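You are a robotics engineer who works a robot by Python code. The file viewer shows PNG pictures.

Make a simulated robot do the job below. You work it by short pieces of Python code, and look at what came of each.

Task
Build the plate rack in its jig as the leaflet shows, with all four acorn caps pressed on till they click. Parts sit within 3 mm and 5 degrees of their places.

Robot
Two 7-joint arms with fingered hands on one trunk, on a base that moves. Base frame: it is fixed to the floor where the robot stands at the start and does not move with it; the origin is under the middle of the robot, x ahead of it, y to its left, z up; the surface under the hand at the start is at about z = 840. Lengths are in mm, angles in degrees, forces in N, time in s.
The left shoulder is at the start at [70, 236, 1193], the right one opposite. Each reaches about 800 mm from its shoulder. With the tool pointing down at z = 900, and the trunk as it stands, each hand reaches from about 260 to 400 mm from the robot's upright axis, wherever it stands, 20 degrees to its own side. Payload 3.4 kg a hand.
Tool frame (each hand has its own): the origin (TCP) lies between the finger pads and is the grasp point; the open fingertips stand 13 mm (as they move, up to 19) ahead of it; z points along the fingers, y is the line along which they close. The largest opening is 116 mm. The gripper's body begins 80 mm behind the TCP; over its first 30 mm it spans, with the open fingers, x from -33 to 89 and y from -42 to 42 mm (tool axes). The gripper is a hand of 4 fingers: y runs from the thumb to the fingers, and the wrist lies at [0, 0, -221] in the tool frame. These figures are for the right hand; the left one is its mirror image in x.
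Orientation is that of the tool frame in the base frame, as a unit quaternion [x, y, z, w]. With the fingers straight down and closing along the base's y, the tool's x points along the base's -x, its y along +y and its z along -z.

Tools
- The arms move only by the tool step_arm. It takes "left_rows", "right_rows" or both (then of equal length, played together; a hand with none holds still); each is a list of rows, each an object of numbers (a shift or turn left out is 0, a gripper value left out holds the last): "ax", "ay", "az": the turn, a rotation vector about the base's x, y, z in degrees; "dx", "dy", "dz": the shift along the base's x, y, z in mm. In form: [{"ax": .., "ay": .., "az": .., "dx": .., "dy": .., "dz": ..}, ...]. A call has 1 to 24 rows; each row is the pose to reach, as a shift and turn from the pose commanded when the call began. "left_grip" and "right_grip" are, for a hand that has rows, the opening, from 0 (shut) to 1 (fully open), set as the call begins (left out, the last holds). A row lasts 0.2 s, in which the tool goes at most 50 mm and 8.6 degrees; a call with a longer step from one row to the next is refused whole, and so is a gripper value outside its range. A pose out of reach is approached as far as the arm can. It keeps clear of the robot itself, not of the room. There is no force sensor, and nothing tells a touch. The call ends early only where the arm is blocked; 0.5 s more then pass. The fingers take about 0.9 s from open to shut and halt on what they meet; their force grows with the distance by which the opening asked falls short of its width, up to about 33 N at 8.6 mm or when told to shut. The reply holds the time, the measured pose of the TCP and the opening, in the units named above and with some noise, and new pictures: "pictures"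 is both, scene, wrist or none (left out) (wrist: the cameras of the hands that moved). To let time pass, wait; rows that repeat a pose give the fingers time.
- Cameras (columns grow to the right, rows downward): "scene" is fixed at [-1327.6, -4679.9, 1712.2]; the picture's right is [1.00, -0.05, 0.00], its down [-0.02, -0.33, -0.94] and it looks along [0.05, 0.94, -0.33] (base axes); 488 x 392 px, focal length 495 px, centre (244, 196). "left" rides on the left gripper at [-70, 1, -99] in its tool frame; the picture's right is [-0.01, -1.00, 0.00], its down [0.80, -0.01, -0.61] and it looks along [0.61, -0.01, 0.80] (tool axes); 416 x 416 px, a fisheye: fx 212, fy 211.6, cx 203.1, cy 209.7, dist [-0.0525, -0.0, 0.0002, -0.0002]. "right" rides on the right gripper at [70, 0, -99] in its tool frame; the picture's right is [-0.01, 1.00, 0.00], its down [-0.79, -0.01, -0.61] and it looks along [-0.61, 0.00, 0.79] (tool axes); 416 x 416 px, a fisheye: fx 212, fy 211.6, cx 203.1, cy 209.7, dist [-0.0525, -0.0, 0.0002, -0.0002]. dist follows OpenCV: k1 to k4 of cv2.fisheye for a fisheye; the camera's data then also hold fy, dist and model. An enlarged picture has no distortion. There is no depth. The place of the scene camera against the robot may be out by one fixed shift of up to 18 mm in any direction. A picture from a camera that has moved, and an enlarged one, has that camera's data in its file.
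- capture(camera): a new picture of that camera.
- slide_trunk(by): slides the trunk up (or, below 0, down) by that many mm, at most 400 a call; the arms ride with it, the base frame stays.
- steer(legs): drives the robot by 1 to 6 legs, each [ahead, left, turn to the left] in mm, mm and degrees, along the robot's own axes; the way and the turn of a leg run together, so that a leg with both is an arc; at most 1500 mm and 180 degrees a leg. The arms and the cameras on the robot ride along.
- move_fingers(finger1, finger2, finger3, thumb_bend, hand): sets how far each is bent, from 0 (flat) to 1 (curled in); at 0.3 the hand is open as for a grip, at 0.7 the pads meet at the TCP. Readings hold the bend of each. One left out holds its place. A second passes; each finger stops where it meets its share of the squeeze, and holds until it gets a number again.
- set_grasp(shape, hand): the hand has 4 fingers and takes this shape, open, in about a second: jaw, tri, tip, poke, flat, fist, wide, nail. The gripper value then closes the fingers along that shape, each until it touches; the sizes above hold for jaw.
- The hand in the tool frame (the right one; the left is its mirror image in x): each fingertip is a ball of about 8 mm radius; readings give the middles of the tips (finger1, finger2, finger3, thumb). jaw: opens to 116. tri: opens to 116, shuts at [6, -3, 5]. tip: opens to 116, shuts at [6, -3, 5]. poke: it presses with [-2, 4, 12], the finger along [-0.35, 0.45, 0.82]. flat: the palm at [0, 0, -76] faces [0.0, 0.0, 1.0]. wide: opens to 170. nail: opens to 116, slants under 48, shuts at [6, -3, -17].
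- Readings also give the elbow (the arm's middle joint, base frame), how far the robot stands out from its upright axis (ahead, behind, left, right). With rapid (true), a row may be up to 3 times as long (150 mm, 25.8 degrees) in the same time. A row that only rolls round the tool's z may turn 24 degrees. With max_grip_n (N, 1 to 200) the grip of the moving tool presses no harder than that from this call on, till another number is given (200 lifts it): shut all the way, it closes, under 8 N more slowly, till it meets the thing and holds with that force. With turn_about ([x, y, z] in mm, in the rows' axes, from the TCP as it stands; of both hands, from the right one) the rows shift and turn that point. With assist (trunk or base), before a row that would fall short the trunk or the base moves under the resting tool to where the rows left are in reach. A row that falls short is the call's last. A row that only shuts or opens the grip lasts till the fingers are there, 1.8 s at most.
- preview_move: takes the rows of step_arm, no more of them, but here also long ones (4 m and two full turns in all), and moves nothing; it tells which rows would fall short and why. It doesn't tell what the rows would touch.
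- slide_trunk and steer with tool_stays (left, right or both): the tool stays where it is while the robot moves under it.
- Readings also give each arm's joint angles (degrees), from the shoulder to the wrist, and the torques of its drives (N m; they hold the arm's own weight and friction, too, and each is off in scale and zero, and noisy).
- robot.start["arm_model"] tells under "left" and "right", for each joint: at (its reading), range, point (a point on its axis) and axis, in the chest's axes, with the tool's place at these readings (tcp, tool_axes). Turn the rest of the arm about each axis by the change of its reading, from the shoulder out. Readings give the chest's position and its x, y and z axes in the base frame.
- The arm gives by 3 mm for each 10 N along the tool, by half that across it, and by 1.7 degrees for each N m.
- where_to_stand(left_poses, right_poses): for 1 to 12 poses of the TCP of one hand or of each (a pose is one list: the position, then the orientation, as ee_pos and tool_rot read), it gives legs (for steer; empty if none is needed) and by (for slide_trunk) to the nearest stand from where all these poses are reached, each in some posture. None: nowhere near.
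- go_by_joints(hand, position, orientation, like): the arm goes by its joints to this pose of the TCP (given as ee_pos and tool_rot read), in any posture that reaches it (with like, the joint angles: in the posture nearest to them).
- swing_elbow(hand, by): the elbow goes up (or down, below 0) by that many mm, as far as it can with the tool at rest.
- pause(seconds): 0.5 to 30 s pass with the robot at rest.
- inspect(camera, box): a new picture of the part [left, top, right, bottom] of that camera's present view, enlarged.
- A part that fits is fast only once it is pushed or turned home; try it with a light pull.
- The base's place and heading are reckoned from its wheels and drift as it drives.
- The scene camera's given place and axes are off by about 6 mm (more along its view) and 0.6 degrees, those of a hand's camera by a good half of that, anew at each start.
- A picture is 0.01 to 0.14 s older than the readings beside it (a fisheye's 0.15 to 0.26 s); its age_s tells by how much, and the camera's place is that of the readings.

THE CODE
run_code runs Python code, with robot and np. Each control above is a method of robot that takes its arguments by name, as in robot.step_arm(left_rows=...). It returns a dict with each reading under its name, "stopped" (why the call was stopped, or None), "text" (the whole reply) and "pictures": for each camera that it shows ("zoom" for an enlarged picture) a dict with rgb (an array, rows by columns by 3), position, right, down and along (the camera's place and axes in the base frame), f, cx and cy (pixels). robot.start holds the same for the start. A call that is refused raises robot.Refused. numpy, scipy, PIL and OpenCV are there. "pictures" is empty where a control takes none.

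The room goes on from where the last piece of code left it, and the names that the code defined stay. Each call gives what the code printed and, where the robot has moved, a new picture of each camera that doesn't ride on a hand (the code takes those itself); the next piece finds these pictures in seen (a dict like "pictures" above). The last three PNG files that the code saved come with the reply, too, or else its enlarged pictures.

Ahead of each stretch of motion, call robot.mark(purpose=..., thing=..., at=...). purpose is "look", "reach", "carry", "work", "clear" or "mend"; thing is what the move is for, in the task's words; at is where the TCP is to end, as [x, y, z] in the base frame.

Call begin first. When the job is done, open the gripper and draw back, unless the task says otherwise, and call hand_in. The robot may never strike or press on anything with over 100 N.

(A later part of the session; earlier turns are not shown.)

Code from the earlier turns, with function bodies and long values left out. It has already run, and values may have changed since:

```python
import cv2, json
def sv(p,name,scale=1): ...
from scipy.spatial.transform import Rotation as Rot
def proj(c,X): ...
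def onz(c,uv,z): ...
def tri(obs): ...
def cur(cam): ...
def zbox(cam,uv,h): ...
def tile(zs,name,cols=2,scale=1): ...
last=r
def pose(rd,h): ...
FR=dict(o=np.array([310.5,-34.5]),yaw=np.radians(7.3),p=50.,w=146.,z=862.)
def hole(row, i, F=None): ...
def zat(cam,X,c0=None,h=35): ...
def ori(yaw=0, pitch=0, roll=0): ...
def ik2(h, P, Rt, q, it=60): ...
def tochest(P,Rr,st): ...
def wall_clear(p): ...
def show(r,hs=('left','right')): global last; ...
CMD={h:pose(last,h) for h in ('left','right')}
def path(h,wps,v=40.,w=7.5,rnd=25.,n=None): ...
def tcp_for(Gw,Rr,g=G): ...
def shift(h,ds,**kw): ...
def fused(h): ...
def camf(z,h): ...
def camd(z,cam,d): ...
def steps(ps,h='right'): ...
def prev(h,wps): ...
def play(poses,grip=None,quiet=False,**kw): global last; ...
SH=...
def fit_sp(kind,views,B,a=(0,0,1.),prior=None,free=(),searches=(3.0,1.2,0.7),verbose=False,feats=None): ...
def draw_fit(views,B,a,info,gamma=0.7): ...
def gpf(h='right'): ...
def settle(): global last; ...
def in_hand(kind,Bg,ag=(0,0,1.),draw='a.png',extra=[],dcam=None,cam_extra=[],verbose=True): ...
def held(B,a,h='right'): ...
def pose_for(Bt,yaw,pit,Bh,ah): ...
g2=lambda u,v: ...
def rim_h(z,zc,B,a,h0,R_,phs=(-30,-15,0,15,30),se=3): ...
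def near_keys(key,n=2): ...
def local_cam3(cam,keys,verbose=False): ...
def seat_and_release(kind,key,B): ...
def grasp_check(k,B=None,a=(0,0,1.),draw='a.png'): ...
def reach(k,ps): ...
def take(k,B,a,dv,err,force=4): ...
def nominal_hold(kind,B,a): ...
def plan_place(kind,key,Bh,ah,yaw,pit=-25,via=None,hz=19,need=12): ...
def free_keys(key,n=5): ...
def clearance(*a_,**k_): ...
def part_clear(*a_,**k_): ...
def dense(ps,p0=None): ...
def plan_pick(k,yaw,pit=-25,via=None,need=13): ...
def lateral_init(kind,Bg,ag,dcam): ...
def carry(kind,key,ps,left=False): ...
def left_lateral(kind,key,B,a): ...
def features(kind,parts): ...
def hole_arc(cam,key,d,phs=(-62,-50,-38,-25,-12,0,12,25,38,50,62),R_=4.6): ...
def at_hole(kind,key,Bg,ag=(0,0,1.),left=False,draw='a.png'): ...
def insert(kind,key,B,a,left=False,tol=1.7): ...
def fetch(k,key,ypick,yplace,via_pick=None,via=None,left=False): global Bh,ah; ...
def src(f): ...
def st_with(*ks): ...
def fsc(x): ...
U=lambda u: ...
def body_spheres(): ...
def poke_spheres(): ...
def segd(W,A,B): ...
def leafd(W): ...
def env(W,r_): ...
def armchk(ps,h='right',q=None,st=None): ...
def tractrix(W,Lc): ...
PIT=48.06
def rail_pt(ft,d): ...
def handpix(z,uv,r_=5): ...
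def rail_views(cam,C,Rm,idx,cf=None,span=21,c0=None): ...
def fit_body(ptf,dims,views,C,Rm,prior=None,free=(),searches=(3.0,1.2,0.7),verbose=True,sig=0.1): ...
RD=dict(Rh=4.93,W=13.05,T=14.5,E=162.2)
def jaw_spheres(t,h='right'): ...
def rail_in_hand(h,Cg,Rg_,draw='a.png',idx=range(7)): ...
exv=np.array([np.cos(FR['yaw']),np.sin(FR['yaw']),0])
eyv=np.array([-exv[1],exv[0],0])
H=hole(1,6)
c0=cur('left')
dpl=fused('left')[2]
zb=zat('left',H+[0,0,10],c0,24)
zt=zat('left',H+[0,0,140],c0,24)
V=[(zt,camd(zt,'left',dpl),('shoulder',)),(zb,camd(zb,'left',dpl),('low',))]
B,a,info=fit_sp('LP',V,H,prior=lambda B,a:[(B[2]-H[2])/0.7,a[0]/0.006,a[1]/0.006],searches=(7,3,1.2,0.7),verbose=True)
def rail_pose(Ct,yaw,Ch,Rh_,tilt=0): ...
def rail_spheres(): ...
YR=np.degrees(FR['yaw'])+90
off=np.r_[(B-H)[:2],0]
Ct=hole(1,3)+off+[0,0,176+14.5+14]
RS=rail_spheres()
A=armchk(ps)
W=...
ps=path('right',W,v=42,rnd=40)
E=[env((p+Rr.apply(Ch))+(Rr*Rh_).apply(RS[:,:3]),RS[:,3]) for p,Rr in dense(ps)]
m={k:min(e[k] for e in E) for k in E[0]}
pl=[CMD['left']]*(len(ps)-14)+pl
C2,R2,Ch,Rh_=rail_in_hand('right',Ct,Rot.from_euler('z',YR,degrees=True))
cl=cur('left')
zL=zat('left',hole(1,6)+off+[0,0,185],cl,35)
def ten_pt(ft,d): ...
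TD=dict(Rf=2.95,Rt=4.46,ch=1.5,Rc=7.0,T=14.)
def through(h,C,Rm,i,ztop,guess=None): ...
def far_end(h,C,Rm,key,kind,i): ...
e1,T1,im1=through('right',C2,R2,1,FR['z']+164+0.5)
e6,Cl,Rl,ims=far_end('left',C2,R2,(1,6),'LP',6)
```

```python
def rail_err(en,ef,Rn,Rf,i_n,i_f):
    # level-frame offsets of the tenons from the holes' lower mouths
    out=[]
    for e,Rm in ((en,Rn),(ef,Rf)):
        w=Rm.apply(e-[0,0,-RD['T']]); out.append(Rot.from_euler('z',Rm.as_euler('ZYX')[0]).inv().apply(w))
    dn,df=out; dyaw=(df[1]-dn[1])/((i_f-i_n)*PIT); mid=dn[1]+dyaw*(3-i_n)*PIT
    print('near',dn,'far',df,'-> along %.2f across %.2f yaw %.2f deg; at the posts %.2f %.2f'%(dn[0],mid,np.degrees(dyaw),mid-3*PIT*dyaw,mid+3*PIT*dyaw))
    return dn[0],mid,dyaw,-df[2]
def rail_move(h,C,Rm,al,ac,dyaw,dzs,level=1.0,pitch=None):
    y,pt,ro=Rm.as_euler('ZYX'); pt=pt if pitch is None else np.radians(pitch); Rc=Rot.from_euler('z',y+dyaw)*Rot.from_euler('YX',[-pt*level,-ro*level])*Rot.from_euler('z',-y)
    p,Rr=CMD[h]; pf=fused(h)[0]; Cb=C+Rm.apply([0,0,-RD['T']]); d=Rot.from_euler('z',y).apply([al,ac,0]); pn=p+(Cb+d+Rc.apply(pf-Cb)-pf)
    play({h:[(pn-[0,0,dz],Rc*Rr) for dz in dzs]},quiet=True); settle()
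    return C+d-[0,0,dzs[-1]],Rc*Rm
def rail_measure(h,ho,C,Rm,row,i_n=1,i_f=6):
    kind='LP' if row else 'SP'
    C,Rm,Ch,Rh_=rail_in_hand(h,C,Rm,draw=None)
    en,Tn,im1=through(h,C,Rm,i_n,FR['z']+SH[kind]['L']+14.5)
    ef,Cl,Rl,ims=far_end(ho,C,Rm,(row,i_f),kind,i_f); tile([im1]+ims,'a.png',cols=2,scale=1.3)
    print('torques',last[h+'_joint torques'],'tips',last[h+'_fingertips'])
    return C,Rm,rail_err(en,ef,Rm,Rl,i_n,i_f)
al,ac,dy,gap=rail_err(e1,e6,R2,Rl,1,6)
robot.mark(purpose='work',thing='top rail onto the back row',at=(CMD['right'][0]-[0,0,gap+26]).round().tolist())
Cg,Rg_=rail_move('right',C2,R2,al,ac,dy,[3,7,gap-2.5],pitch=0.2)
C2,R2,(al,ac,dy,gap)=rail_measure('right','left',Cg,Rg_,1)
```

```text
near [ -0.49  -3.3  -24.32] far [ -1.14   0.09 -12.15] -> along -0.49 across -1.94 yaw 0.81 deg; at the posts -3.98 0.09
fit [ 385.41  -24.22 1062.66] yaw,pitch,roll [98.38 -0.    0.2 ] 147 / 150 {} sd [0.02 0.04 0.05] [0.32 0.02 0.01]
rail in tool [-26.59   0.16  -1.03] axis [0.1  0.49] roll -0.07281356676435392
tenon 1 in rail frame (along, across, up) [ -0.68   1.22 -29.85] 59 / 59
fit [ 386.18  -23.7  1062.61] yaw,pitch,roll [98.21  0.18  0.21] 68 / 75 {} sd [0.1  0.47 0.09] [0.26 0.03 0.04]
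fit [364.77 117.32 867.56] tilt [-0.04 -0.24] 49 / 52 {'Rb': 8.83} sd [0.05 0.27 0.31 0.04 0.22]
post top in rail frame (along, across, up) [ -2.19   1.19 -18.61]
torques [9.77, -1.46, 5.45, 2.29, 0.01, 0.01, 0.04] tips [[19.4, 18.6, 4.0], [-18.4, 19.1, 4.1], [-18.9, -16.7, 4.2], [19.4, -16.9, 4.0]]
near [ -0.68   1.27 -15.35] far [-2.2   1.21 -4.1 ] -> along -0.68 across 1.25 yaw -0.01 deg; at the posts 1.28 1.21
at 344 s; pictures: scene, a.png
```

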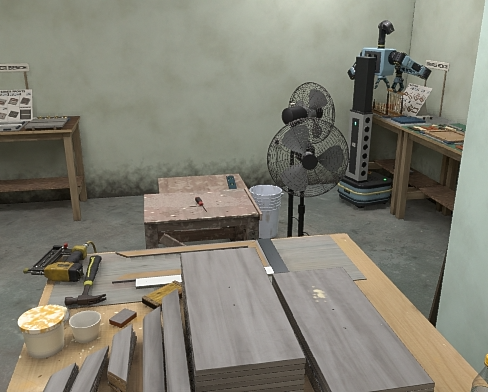

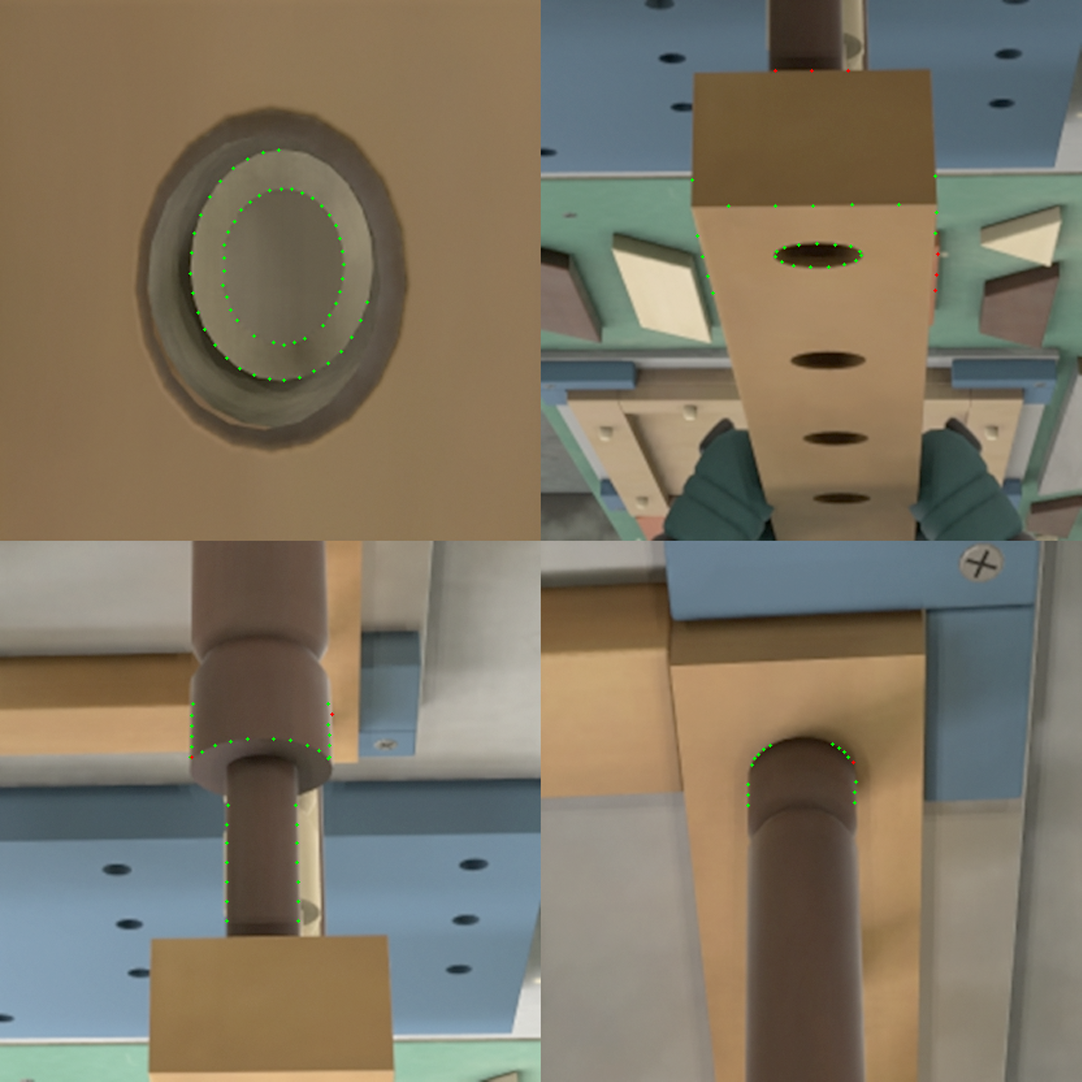

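```python
tq=np.array(last['right_joint torques'])
Cg,Rg_=rail_move('right',C2,R2,al,ac,dy,[1.5,3.5,6,8.5,11],level=0)
C2,R2,(al,ac,dy,gap)=rail_measure('right','left',Cg,Rg_,1); print(np.array(last['right_joint torques'])-tq, pose(last,'right')[0]-CMD['right'][0])
```

```text
fit [ 384.64  -24.32 1052.17] yaw,pitch,roll [98.23 -0.08  0.22] 144 / 149 {} sd [0.02 0.04 0.05] [0.32 0.02 0.01]
rail in tool [-26.73  -0.29  -1.13] axis [-0.04  0.41] roll -0.09043503697668945
tenon 1 in rail frame (along, across, up) [ -0.39   0.11 -19.41] 57 / 59
fit [ 385.23  -24.2  1052.47] yaw,pitch,roll [98.18  0.23  0.17] 63 / 66 {} sd [0.11 0.55 0.11] [0.27 0.04 0.04]
fit [364.78 117.53 867.69] tilt [-0.06 -0.17] 40 / 44 {'Rb': 8.83} sd [0.05 0.28 0.32 0.05 0.23]
post top in rail frame (along, across, up) [-1.44  0.32 -8.22]
torques [9.66, -1.62, 5.51, 2.42, 0.02, -0.04, 0.03] tips [[19.4, 18.6, 4.0], [-18.4, 19.1, 4.1], [-18.9, -16.7, 4.2], [19.4, -16.9, 4.0]]
near [-0.38  0.13 -4.91] far [-1.41  0.3   6.29] -> along -0.38 across 0.20 yaw 0.04 deg; at the posts 0.09 0.30
[-0.11 -0.16  0.06  0.13  0.01 -0.05 -0.01] [0.97 2.21 0.62]
at 346 s; pictures: scene, a.png
```

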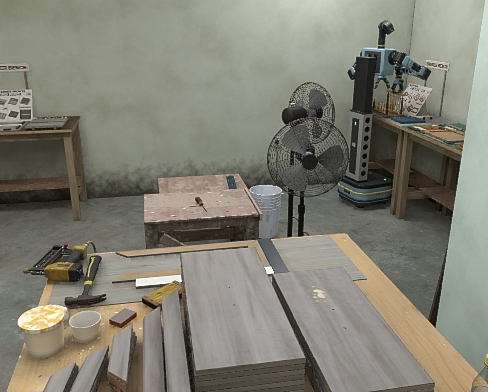

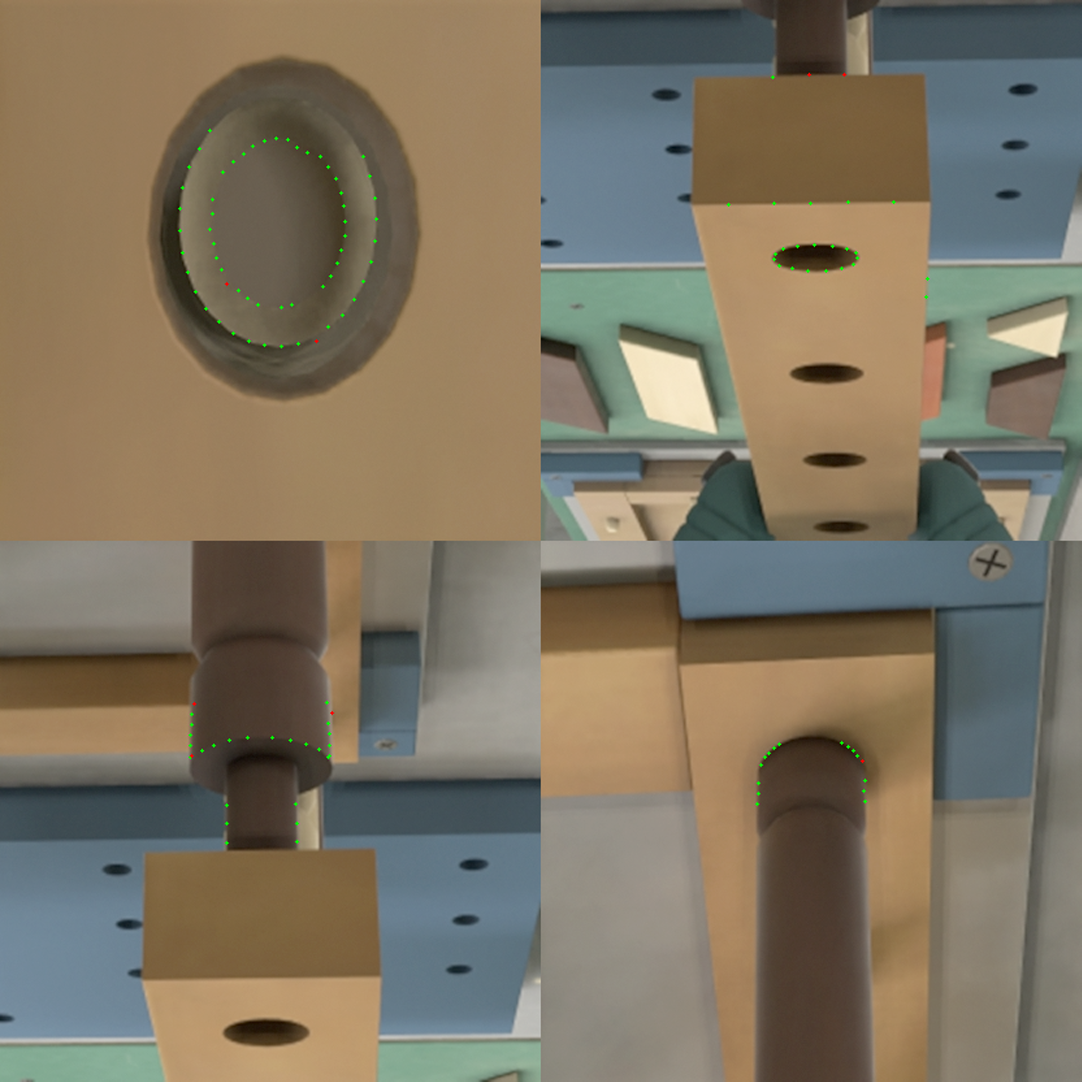

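```python
z0=C2[2]
Cg,Rg_=rail_move('right',C2,R2,al*0.7,ac*0.7,0,[2,4.5,7,9,10.5],level=0)
C2,R2,Ch,Rh_=rail_in_hand('right',Cg,Rg_,draw=None); dq=np.array(last['right_joint torques'])-tq; print('went down',z0-C2[2],dq)
if z0-C2[2]>8.5 and np.abs(dq).max()<1.0:
    Cg,Rg_=rail_move('right',C2,R2,0,0,0,[3,6,9,11,12.5],level=0)
    C2,R2,Ch,Rh_=rail_in_hand('right',Cg,Rg_,draw='a.png'); dq=np.array(last['right_joint torques'])-tq; print('went down',z0-C2[2],dq,pose(last,'right')[0]-CMD['right'][0],last['right_fingertips'])
cl=cur('left'); zL=zat('left',C2+R2.apply([144,0,-5]),cl,25); zs=robot.inspect(camera='scene',box=[380,85,412,112])['pictures']['zoom']; tile([zL,zs],'b.png',scale=2)
```

```text
fit [ 384.76  -25.37 1041.25] yaw,pitch,roll [98.26 -0.15  0.23] 138 / 145 {} sd [0.02 0.04 0.05] [0.34 0.02 0.01]
rail in tool [-26.82  -0.02  -1.21] axis [-0.02  0.35] roll -0.10002145167199357
went down 10.919168679619588 [-0.22 -0.03  0.03  0.19  0.01  0.    0.  ]
fit [ 383.77  -24.59 1032.91] yaw,pitch,roll [98.22  1.    0.04] 90 / 115 {} sd [0.02 0.04 0.07] [0.68 0.03 0.02]
rail in tool [-26.5   -0.06  -0.81] axis [-0.05  1.65] roll -0.08936280512710262
went down 19.257413251263642 [-2.42  0.37 -2.45 -1.15  0.04 -0.18  0.  ] [0.27 1.6  5.42] [[19.4, 18.6, 4.0], [-18.4, 19.1, 4.1], [-18.9, -16.7, 4.2], [19.4, -16.9, 4.0]]
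at 349 s; pictures: scene, a.png, b.png
```

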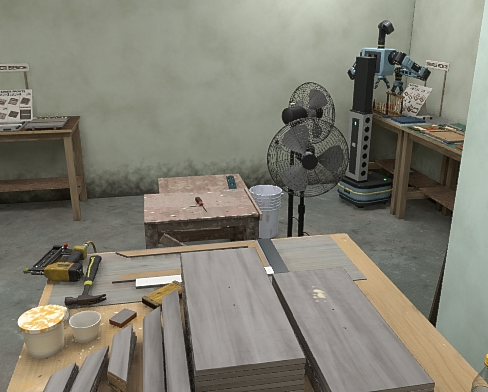

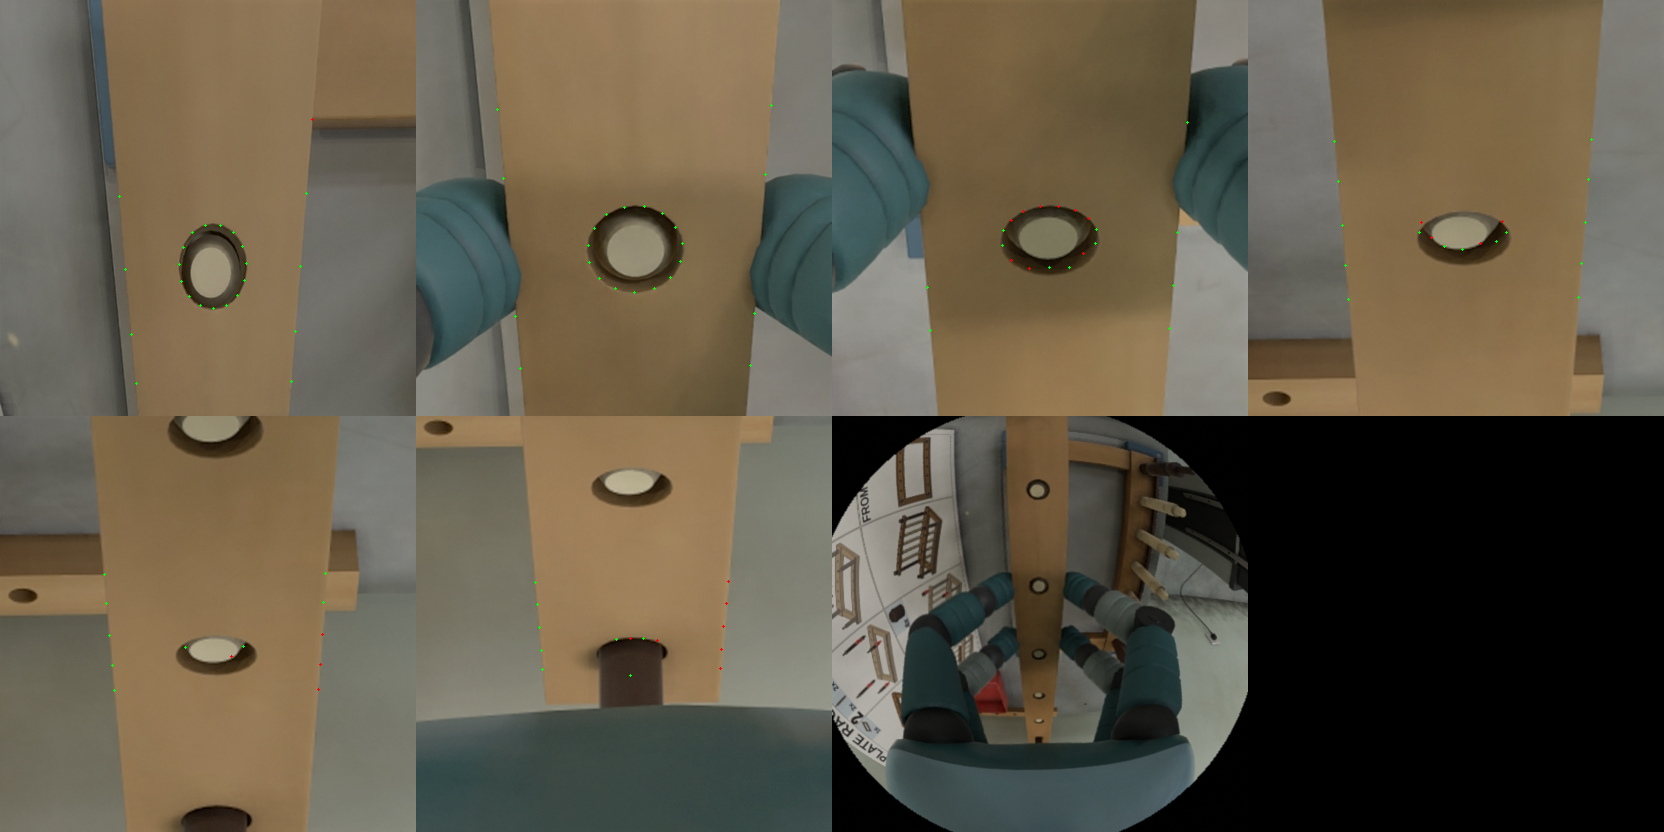

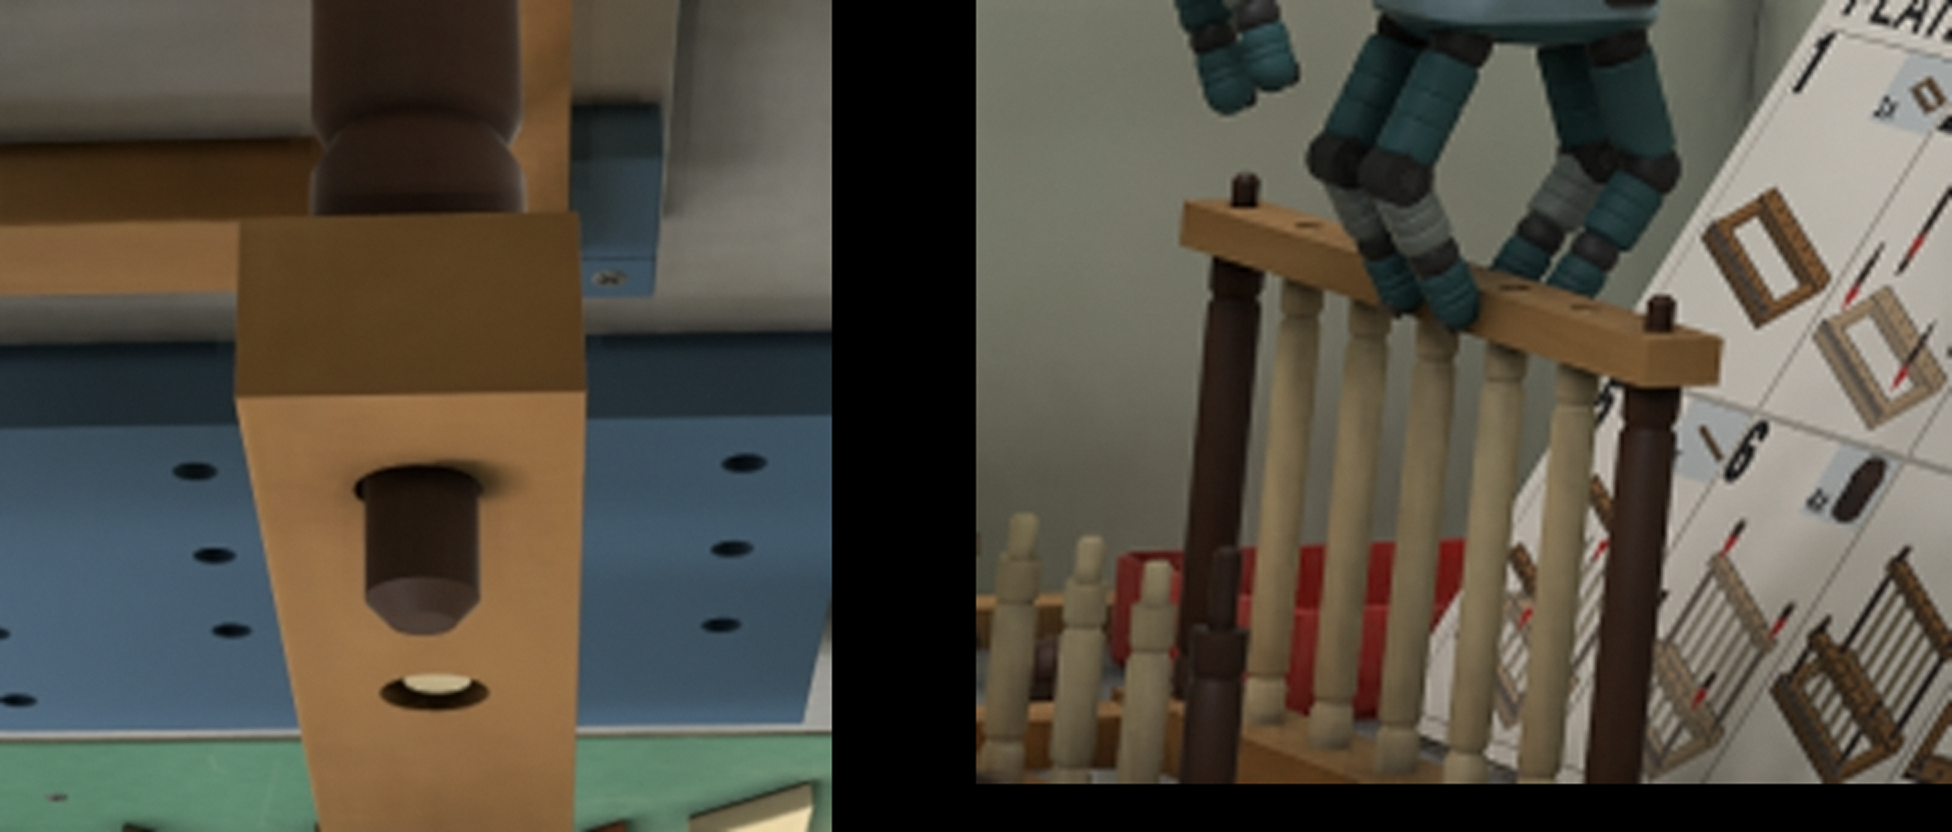

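```python
robot.mark(purpose='clear',thing='top rail',at=(CMD['right'][0]+[0,0,75]).round().tolist())
shift('right',[[0,0,3.0]],v=6,quiet=True)
p,Rr=CMD['right']; play({'right':[(p,Rr)]+path('right',[(p+[0,0,20],Rr),(p+[-10,-15,72],Rr)],v=22)},{'right':0.42},max_grip_n=200); settle()
cr=cur('right'); cl=cur('left'); tile([cl,cr],'a.png',scale=2)
zr1=zat('right',np.array([430,400,850.]),cr,45); sv(zr1,'b.png',3); cr1=camf(zr1,'right'); clf=camf(cl,'left')
```

```text
t 352.3 stopped None
right [ 379.4  -65.8 1103. ] ypr [98.28 -0.65 -0.05] w 49.5 q [67.0, 22.0, -86.0, 129.0, -110.0, 99.0, 117.0] elbow [530.3, -329.6, 1280.5]
  meas-cmd [1.87 0.8  0.92] [ 0.29 -0.05 -0.02] tips [[18.9, 32.3, 4.0], [-19.0, 31.3, 4.1], [-18.8, -32.1, 3.9], [19.2, -32.7, 2.9]]
at 353 s; pictures: scene, a.png, b.png
```

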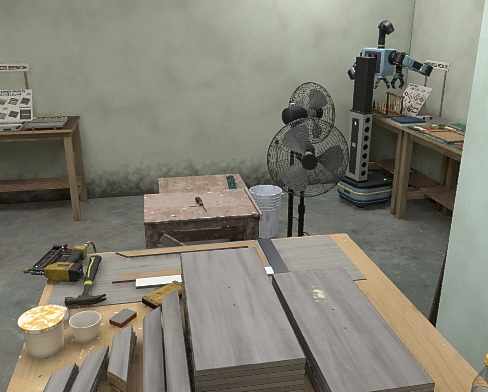

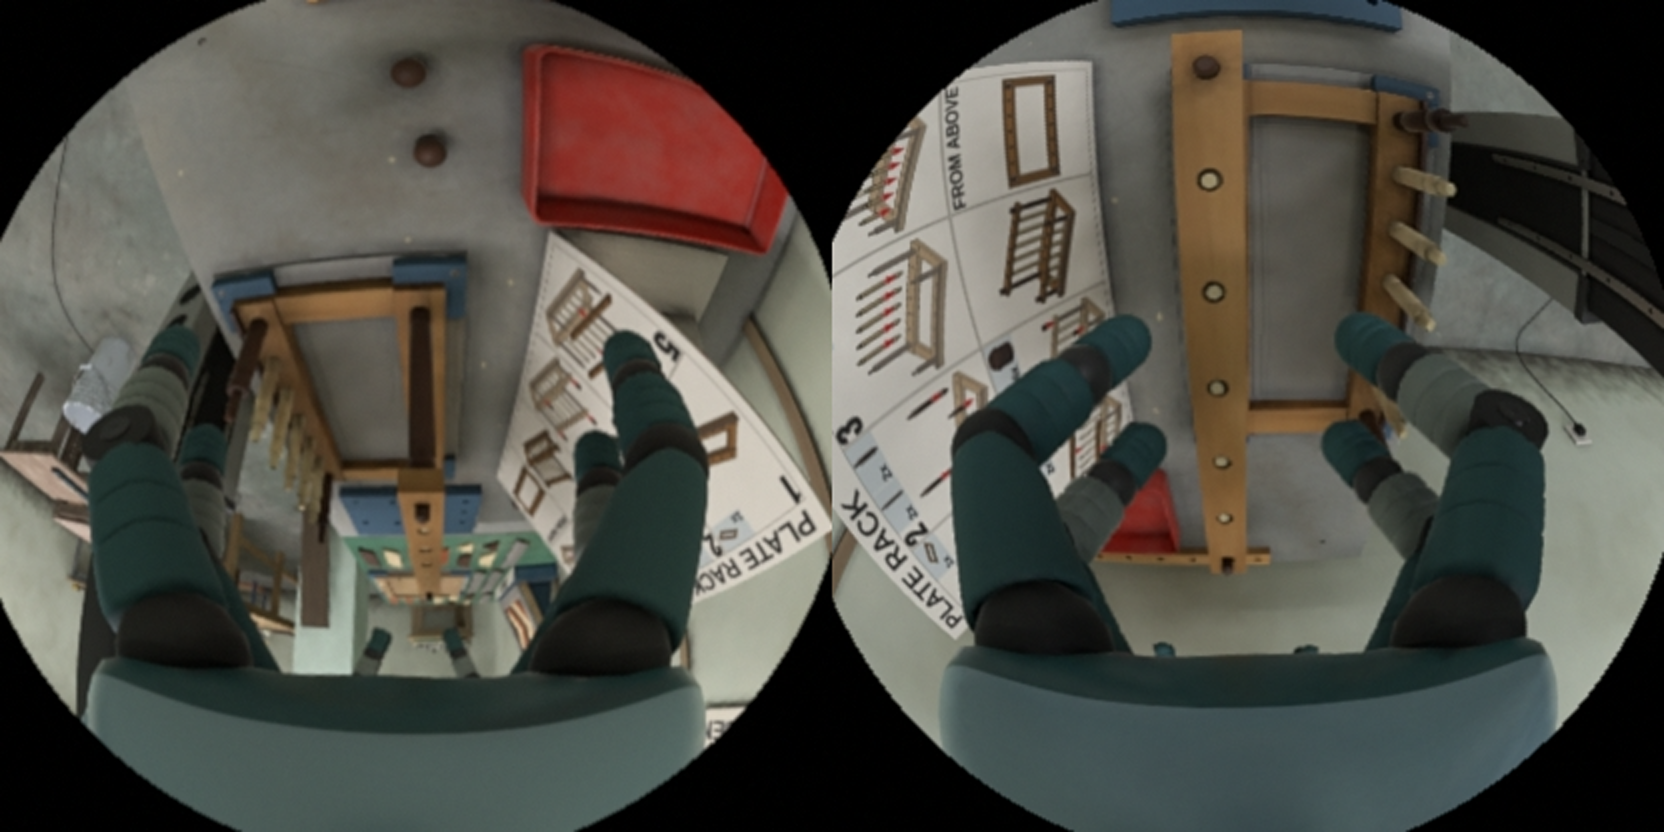

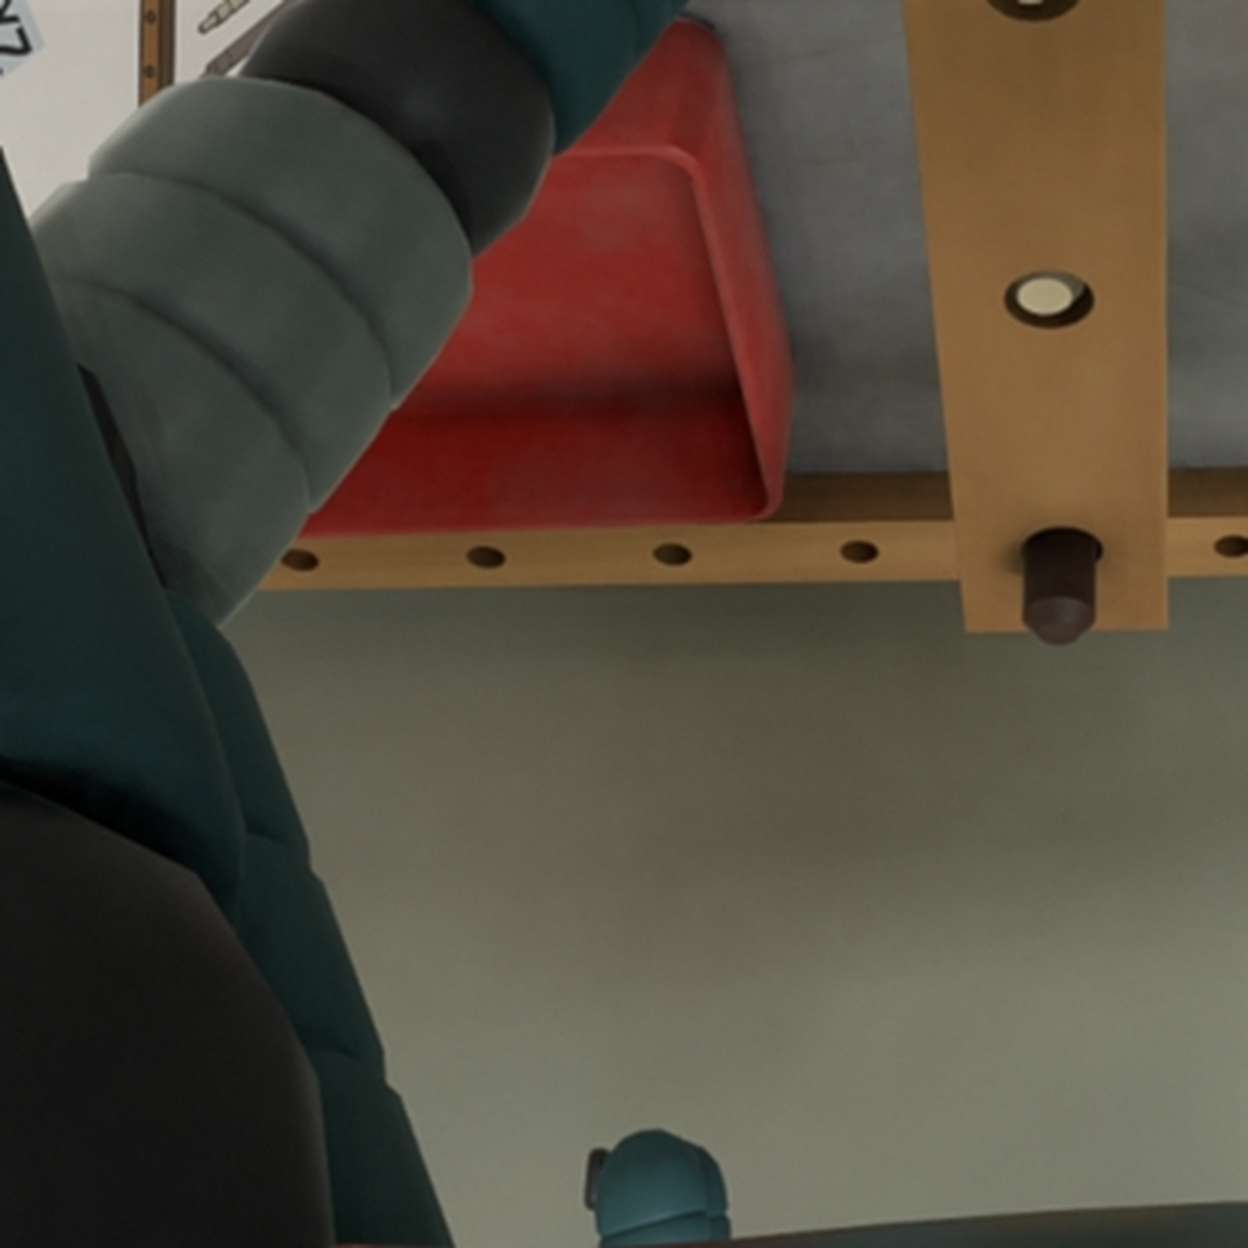

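```python
Hs=onz(cr1,U([(1232,546),(858,551),(671,554),(485,557),(300,560)]),854.5); print(Hs,np.linalg.norm(np.diff(Hs,axis=0),axis=1))
print('tray corner far-left',tri([(cr1,U((775,512))),(clf,np.array((532,48))/2)]),'near-right',tri([(cr1,U((695,155))),(clf,np.array((533,221))/2)]))
crf=camf(cr,'right')
print('table left edge',onz(crf,np.array([(1360-832,553),(1320-832,558),(1280-832,561)])/2,840))
z=zbox('right',(240,277),22); sv(z,'a.png',2); zt_=camf(z,'right')
z=zbox('right',(335,190),45); sv(z,'b.png',2); zw_=camf(z,'right')
zs=robot.inspect(camera='scene',box=[350,95,400,130])['pictures']['zoom']; sv(zs,'c.png',2)
```

```text
[[291.3  382.74 854.5 ]
 [386.76 396.14 854.5 ]
 [434.48 403.07 854.5 ]
 [481.98 409.97 854.5 ]
 [529.24 416.85 854.5 ]] [96.4  48.23 47.99 47.76]
tray corner far-left (array([405.87, 346.14, 877.44]), [1.58, 1.58]) near-right (array([428.82, 223.46, 879.14]), [0.81, 0.81])
table left edge [[128.17 378.75 840.  ]
 [190.86 393.68 840.  ]
 [252.45 405.36 840.  ]]
at 353 s; pictures: a.png, b.png, c.png
```

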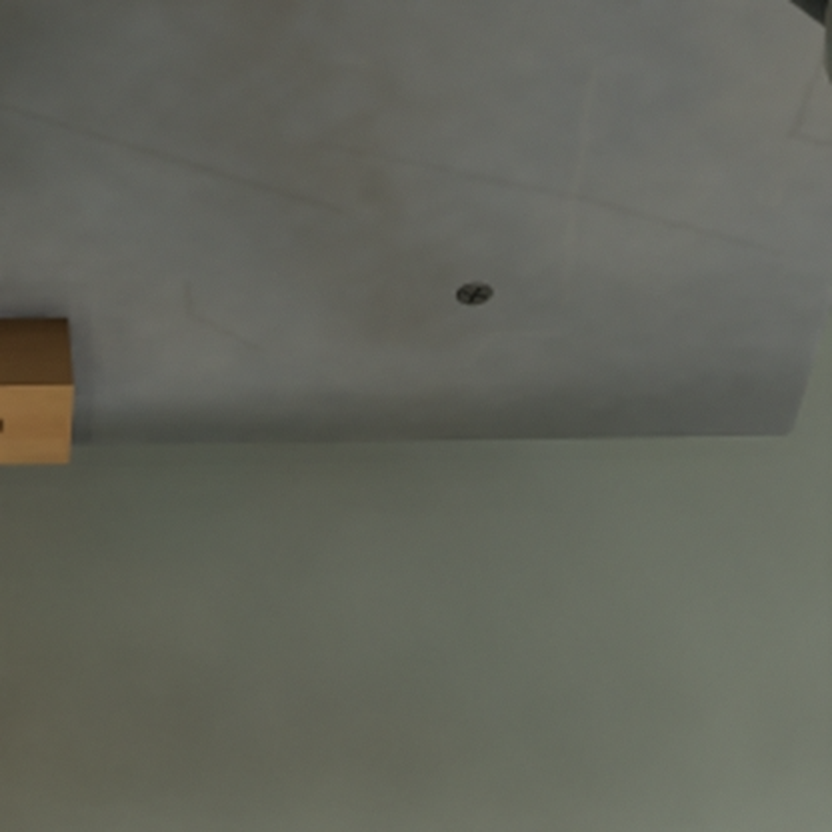

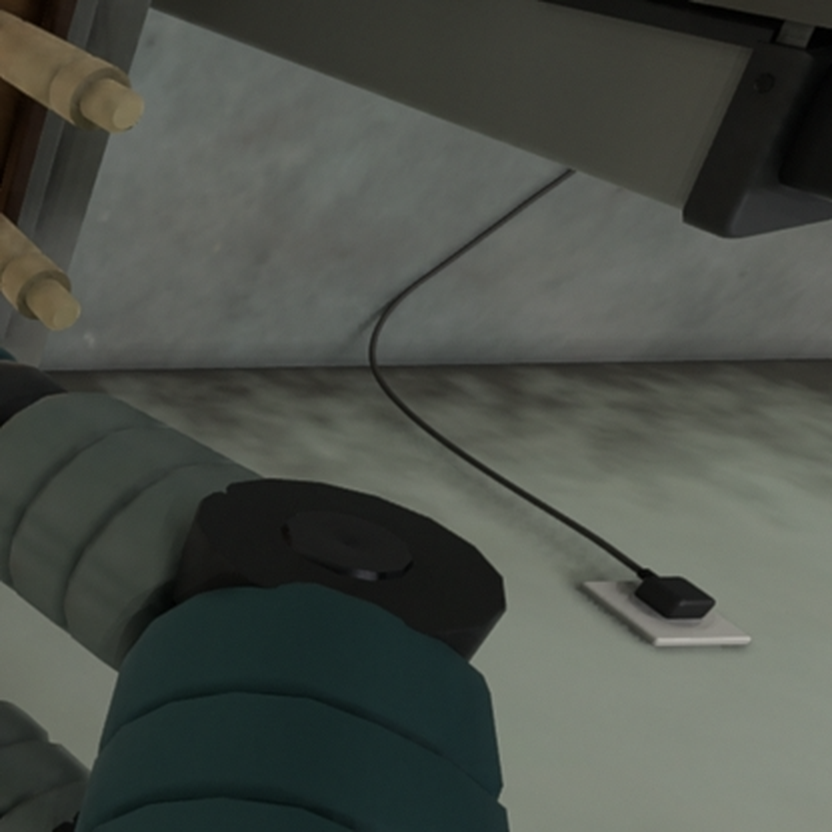

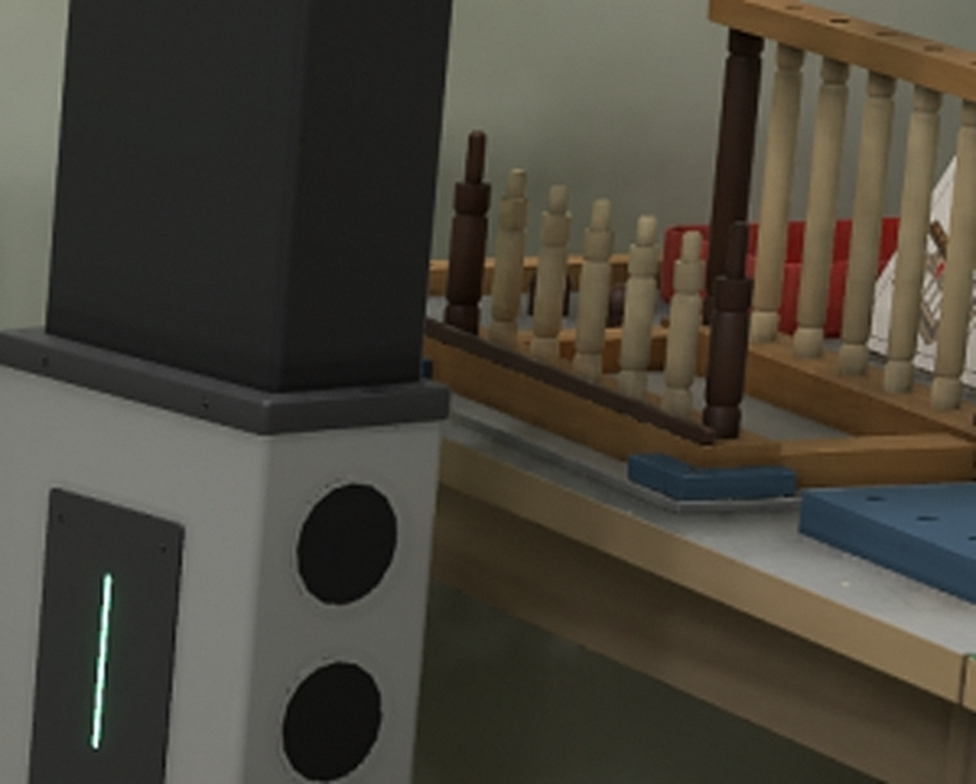

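```python
Wf=onz(zw_,np.array([(120,369),(450,365),(800,359)])/2,0); Te=onz(zt_,np.array([(120,442),(790,435)])/2,840); print(Wf,Te)
n1=np.array([-np.sin(np.radians(8.2)),np.cos(np.radians(8.2))]); C1=np.r_[Hs[2][:2],854.5]
print('rail centre to wall',(Wf[:,:2]-C1[:2])@n1,'to table edge',(Te[:,:2]-C1[:2])@n1,'to tray rim',(np.array([405.9,346.1])-C1[:2])@n1)
ql=np.array(last['left_joint angles']); qr=np.array(last['right_joint angles'])
PL={'rail187':(C1+[-26,-4,0],ori(188,0,0)),'rail7':(C1+[26,4,0],ori(8,0,0)),'row':((241,-20,990),ori(98,0)),'rowdown':((241,-20,957),ori(98,0)),'capL':((346,330,855),ori(98,12)),'post16':((362,100,1045),ori(98,12)),'post06':((226,80,970),ori(98,12))}
PR={'watch':((281,-325,990),ori(98,-19)),'capb':((690,-225,858),ori(45,-25)),'capa':((590,-290,858),ori(60,-20)),'post10':((403,-153,1045),ori(80,-15)),'post00':((264,-171,970),ori(80,-15))}
for st in [(-30,-100,10,189),(-30,-100,10,100),(-30,-60,10,100),(-20,-60,15,100),(-20,-60,15,40),(-40,-40,8,100),(0,-60,20,100)]:
    o=[]
    for h,PP,q0 in (('left',PL,np.array([20,30,-20,90,-130,80,20.])),('right',PR,np.array([40,50,-60,90,-110,70,60.]))):
        for k,(p,Rr) in PP.items():
            q=q0.copy()
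            if k=='rail187': q[6]=100
            if k=='rail7': q[6]=-60
            q,n,mg,Pn=ik2(h,*tochest(p,Rr,st),q,it=90); o.append('%s %.0f/%.0f(j%d)'%(k,n,mg.min(),np.argmin(mg)+1))
    print(st,' '.join(o))
```

```text
[[ -433.36   373.18     0.  ]
 [ -861.24   313.72     0.  ]
 [-1313.07   248.36     0.  ]] [[257.32 407.11 840.  ]
 [123.73 389.04 840.  ]]
rail centre to wall [94.2  96.37 96.12] to table edge [29.27 30.44] to tray rim -52.310869512208086
(-30, -100, 10, 189) rail187 0/28(j4) rail7 494/0(j1) row 0/24(j4) rowdown 0/29(j4) capL 0/55(j6) post16 0/34(j4) post06 0/14(j4) watch 0/12(j4) capb 1158/0(j1) capa 0/30(j4) post10 0/28(j4) post00 0/10(j4)
(-30, -100, 10, 100) rail187 0/46(j6) rail7 0/24(j4) row 0/16(j4) rowdown 0/18(j4) capL 0/48(j6) post16 0/29(j4) post06 0/3(j4) watch 0/2(j4) capb 22/0(j4) capa 0/59(j4) post10 0/23(j4) post00 16/0(j4)
(-30, -60, 10, 100) rail187 0/46(j6) rail7 0/41(j4) row 0/21(j4) rowdown 0/24(j4) capL 0/48(j6) post16 0/29(j4) post06 0/4(j4) watch 0/5(j4) capb 67/27(j4) capa 0/57(j4) post10 0/20(j4) post00 43/0(j4)
(-20, -60, 15, 100) rail187 0/46(j6) rail7 0/34(j4) row 0/24(j4) rowdown 0/26(j4) capL 0/48(j6) post16 0/32(j4) post06 0/6(j4) watch 0/1(j4) capb 0/33(j4) capa 0/62(j6) post10 0/13(j4) post00 104/0(j4)
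(-20, -60, 15, 40) rail187 0/41(j6) rail7 0/41(j6) row 0/21(j4) rowdown 0/22(j4) capL 0/43(j6) post16 0/32(j4) post06 0/2(j4) watch 20/0(j4) capb 0/49(j4) capa 0/56(j6) post10 0/13(j4) post00 177/0(j4)
(-40, -40, 8, 100) rail187 0/46(j6) rail7 0/45(j4) row 0/24(j4) rowdown 0/27(j4) capL 0/49(j6) post16 0/30(j4) post06 0/5(j4) watch 0/10(j4) capb 443/0(j4) capa 0/47(j4) post10 0/24(j4) post00 20/0(j4)
(0, -60, 20, 100) rail187 0/46(j6) rail7 0/32(j4) row 0/24(j4) rowdown 0/26(j4) capL 0/48(j6) post16 0/33(j4) post06 0/7(j4) watch 29/0(j4) capb 0/56(j4) capa 0/63(j4) post10 0/4(j4) post00 225/0(j4)
at 353 s; pictures: none, as the robot has not moved
```

```python
def best_ik(h,p,Rr,st,q0s):
    o=[]
    for q in q0s:
        q,n,mg,Pn=ik2(h,*tochest(p,Rr,st),np.array(q,float),it=90); o.append((mg.min()-3*n,n,mg.min(),int(np.argmin(mg))+1,q))
    return max(o,key=lambda x:x[0])
QL=[(20,30,-20,90,-130,80,20),(20,30,-20,90,-130,80,100),(10,60,-10,110,-100,80,40)]; QR=[(40,50,-60,90,-110,70,60),(0,80,-20,110,-90,70,60),(30,40,-50,50,-110,40,90)]
PL={'rail':(C1+[-73,-10,0],ori(188,0,0)),'row':((234,28,995),ori(98,0)),'rowdown':((234,28,957),ori(98,0)),'post16':((362,100,1045),ori(98,12)),'post06':((226,80,990),ori(98,12))}
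PR={'watch':((284,-335,990),ori(98,-19)),'capa':((590,-290,858),ori(45,-25)),'post10':((415,-160,1055),ori(55,-25)),'post00':((275,-178,980),ori(55,-25))}
for st in [(-45,-90,8,189),(-30,-90,8,189),(-30,-70,10,189),(-20,-90,5,189),(-45,-70,12,189)]:
    o=[]
    for h,PP,Q in (('left',PL,QL),('right',PR,QR)):
        for k,(p,Rr) in PP.items():
            b=best_ik(h,p,Rr,st,Q); o.append('%s %.0f/%.0f(j%d)'%(k,b[1],b[2],b[3]))
    for dz in (189,110):
        for y,pt in ((30,-35),(35,-25)):
            Rr=ori(y,pt); b=best_ik('right',tcp_for((677,-233,849),Rr),Rr,st[:3]+(dz,),QR); o.append('capb[%d,%d] %.0f/%.0f(j%d)'%(dz,pt,b[1],b[2],b[3]))
    print(st,' '.join(o))
```

```text
(-45, -90, 8, 189) rail 0/54(j4) row 0/19(j4) rowdown 0/24(j4) post16 0/35(j4) post06 0/12(j4) watch 0/18(j4) capa 0/30(j4) post10 0/24(j4) post00 0/7(j4) capb[189,-35] 124/0(j4) capb[189,-25] 309/0(j7) capb[110,-35] 2/11(j4) capb[110,-25] 310/0(j3)
(-30, -90, 8, 189) rail 0/56(j5) row 0/17(j4) rowdown 0/22(j4) post16 0/32(j4) post06 0/10(j4) watch 0/15(j4) capa 0/41(j4) post10 0/21(j4) post00 0/5(j4) capb[189,-35] 554/0(j2) capb[189,-25] 326/0(j4) capb[110,-35] 0/32(j4) capb[110,-25] 14/0(j4)
(-30, -70, 10, 189) rail 0/55(j5) row 0/20(j4) rowdown 0/25(j4) post16 0/34(j4) post06 0/12(j4) watch 0/16(j4) capa 0/44(j4) post10 0/18(j4) post00 0/3(j4) capb[189,-35] 51/19(j4) capb[189,-25] 171/0(j3) capb[110,-35] 0/38(j4) capb[110,-25] 9/19(j4)
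(-20, -90, 5, 189) rail 0/55(j5) row 0/13(j4) rowdown 0/18(j4) post16 0/26(j4) post06 0/6(j4) watch 0/15(j4) capa 0/40(j4) post10 0/21(j4) post00 0/6(j4) capb[189,-35] 840/0(j7) capb[189,-25] 217/0(j7) capb[110,-35] 0/30(j4) capb[110,-25] 15/0(j4)
(-45, -70, 12, 189) rail 0/52(j4) row 0/25(j4) rowdown 0/30(j4) post16 0/40(j4) post06 0/16(j4) watch 0/17(j4) capa 0/39(j4) post10 0/19(j4) post00 0/4(j4) capb[189,-35] 171/0(j7) capb[189,-25] 563/0(j1) capb[110,-35] 0/32(j4) capb[110,-25] 21/34(j4)
at 353 s; pictures: none, as the robot has not moved
```

```python
robot.mark(purpose='reach',thing='second top rail',at=[361,392,854])
r=robot.steer(legs=[[-155,103,-11.9]],tool_stays='left'); show(r); print(r['robot x, y, heading'],r['chest position'])
def wall_clear(p): return (436+0.14*p[0]-p[1])*0.99
print('left elbow to wall',wall_clear(np.array(r['left_elbow'])))
settle()
for h in ('left','right'): CMD[h]=pose(last,h)
ST=(*last['robot x, y, heading'],last['chest position'][2]-1193.7)
cr=cur('right'); cl=cur('left'); tile([cl,cr],'a.png',scale=2)
```

```text
t 357.2 stopped None
left [ 340.9  251.7 1061.6] ypr [93.98 19.24 -0.31] w 115.9 q [16.0, 39.0, -8.0, 102.0, -118.0, 106.0, 16.0] elbow [38.0, 328.7, 1186.0]
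right [ 214.5  -61.3 1102.8] ypr [86.6  -0.64  0.18] w 49.5 q [67.0, 22.0, -86.0, 129.0, -110.0, 99.0, 117.0] elbow [306.7, -354.3, 1281.3]
[-54.0, -92.7, 9.3] [-49.0, -92.2, 1383.5]
left elbow to wall 111.49380000000001
at 358 s; pictures: scene, a.png
```

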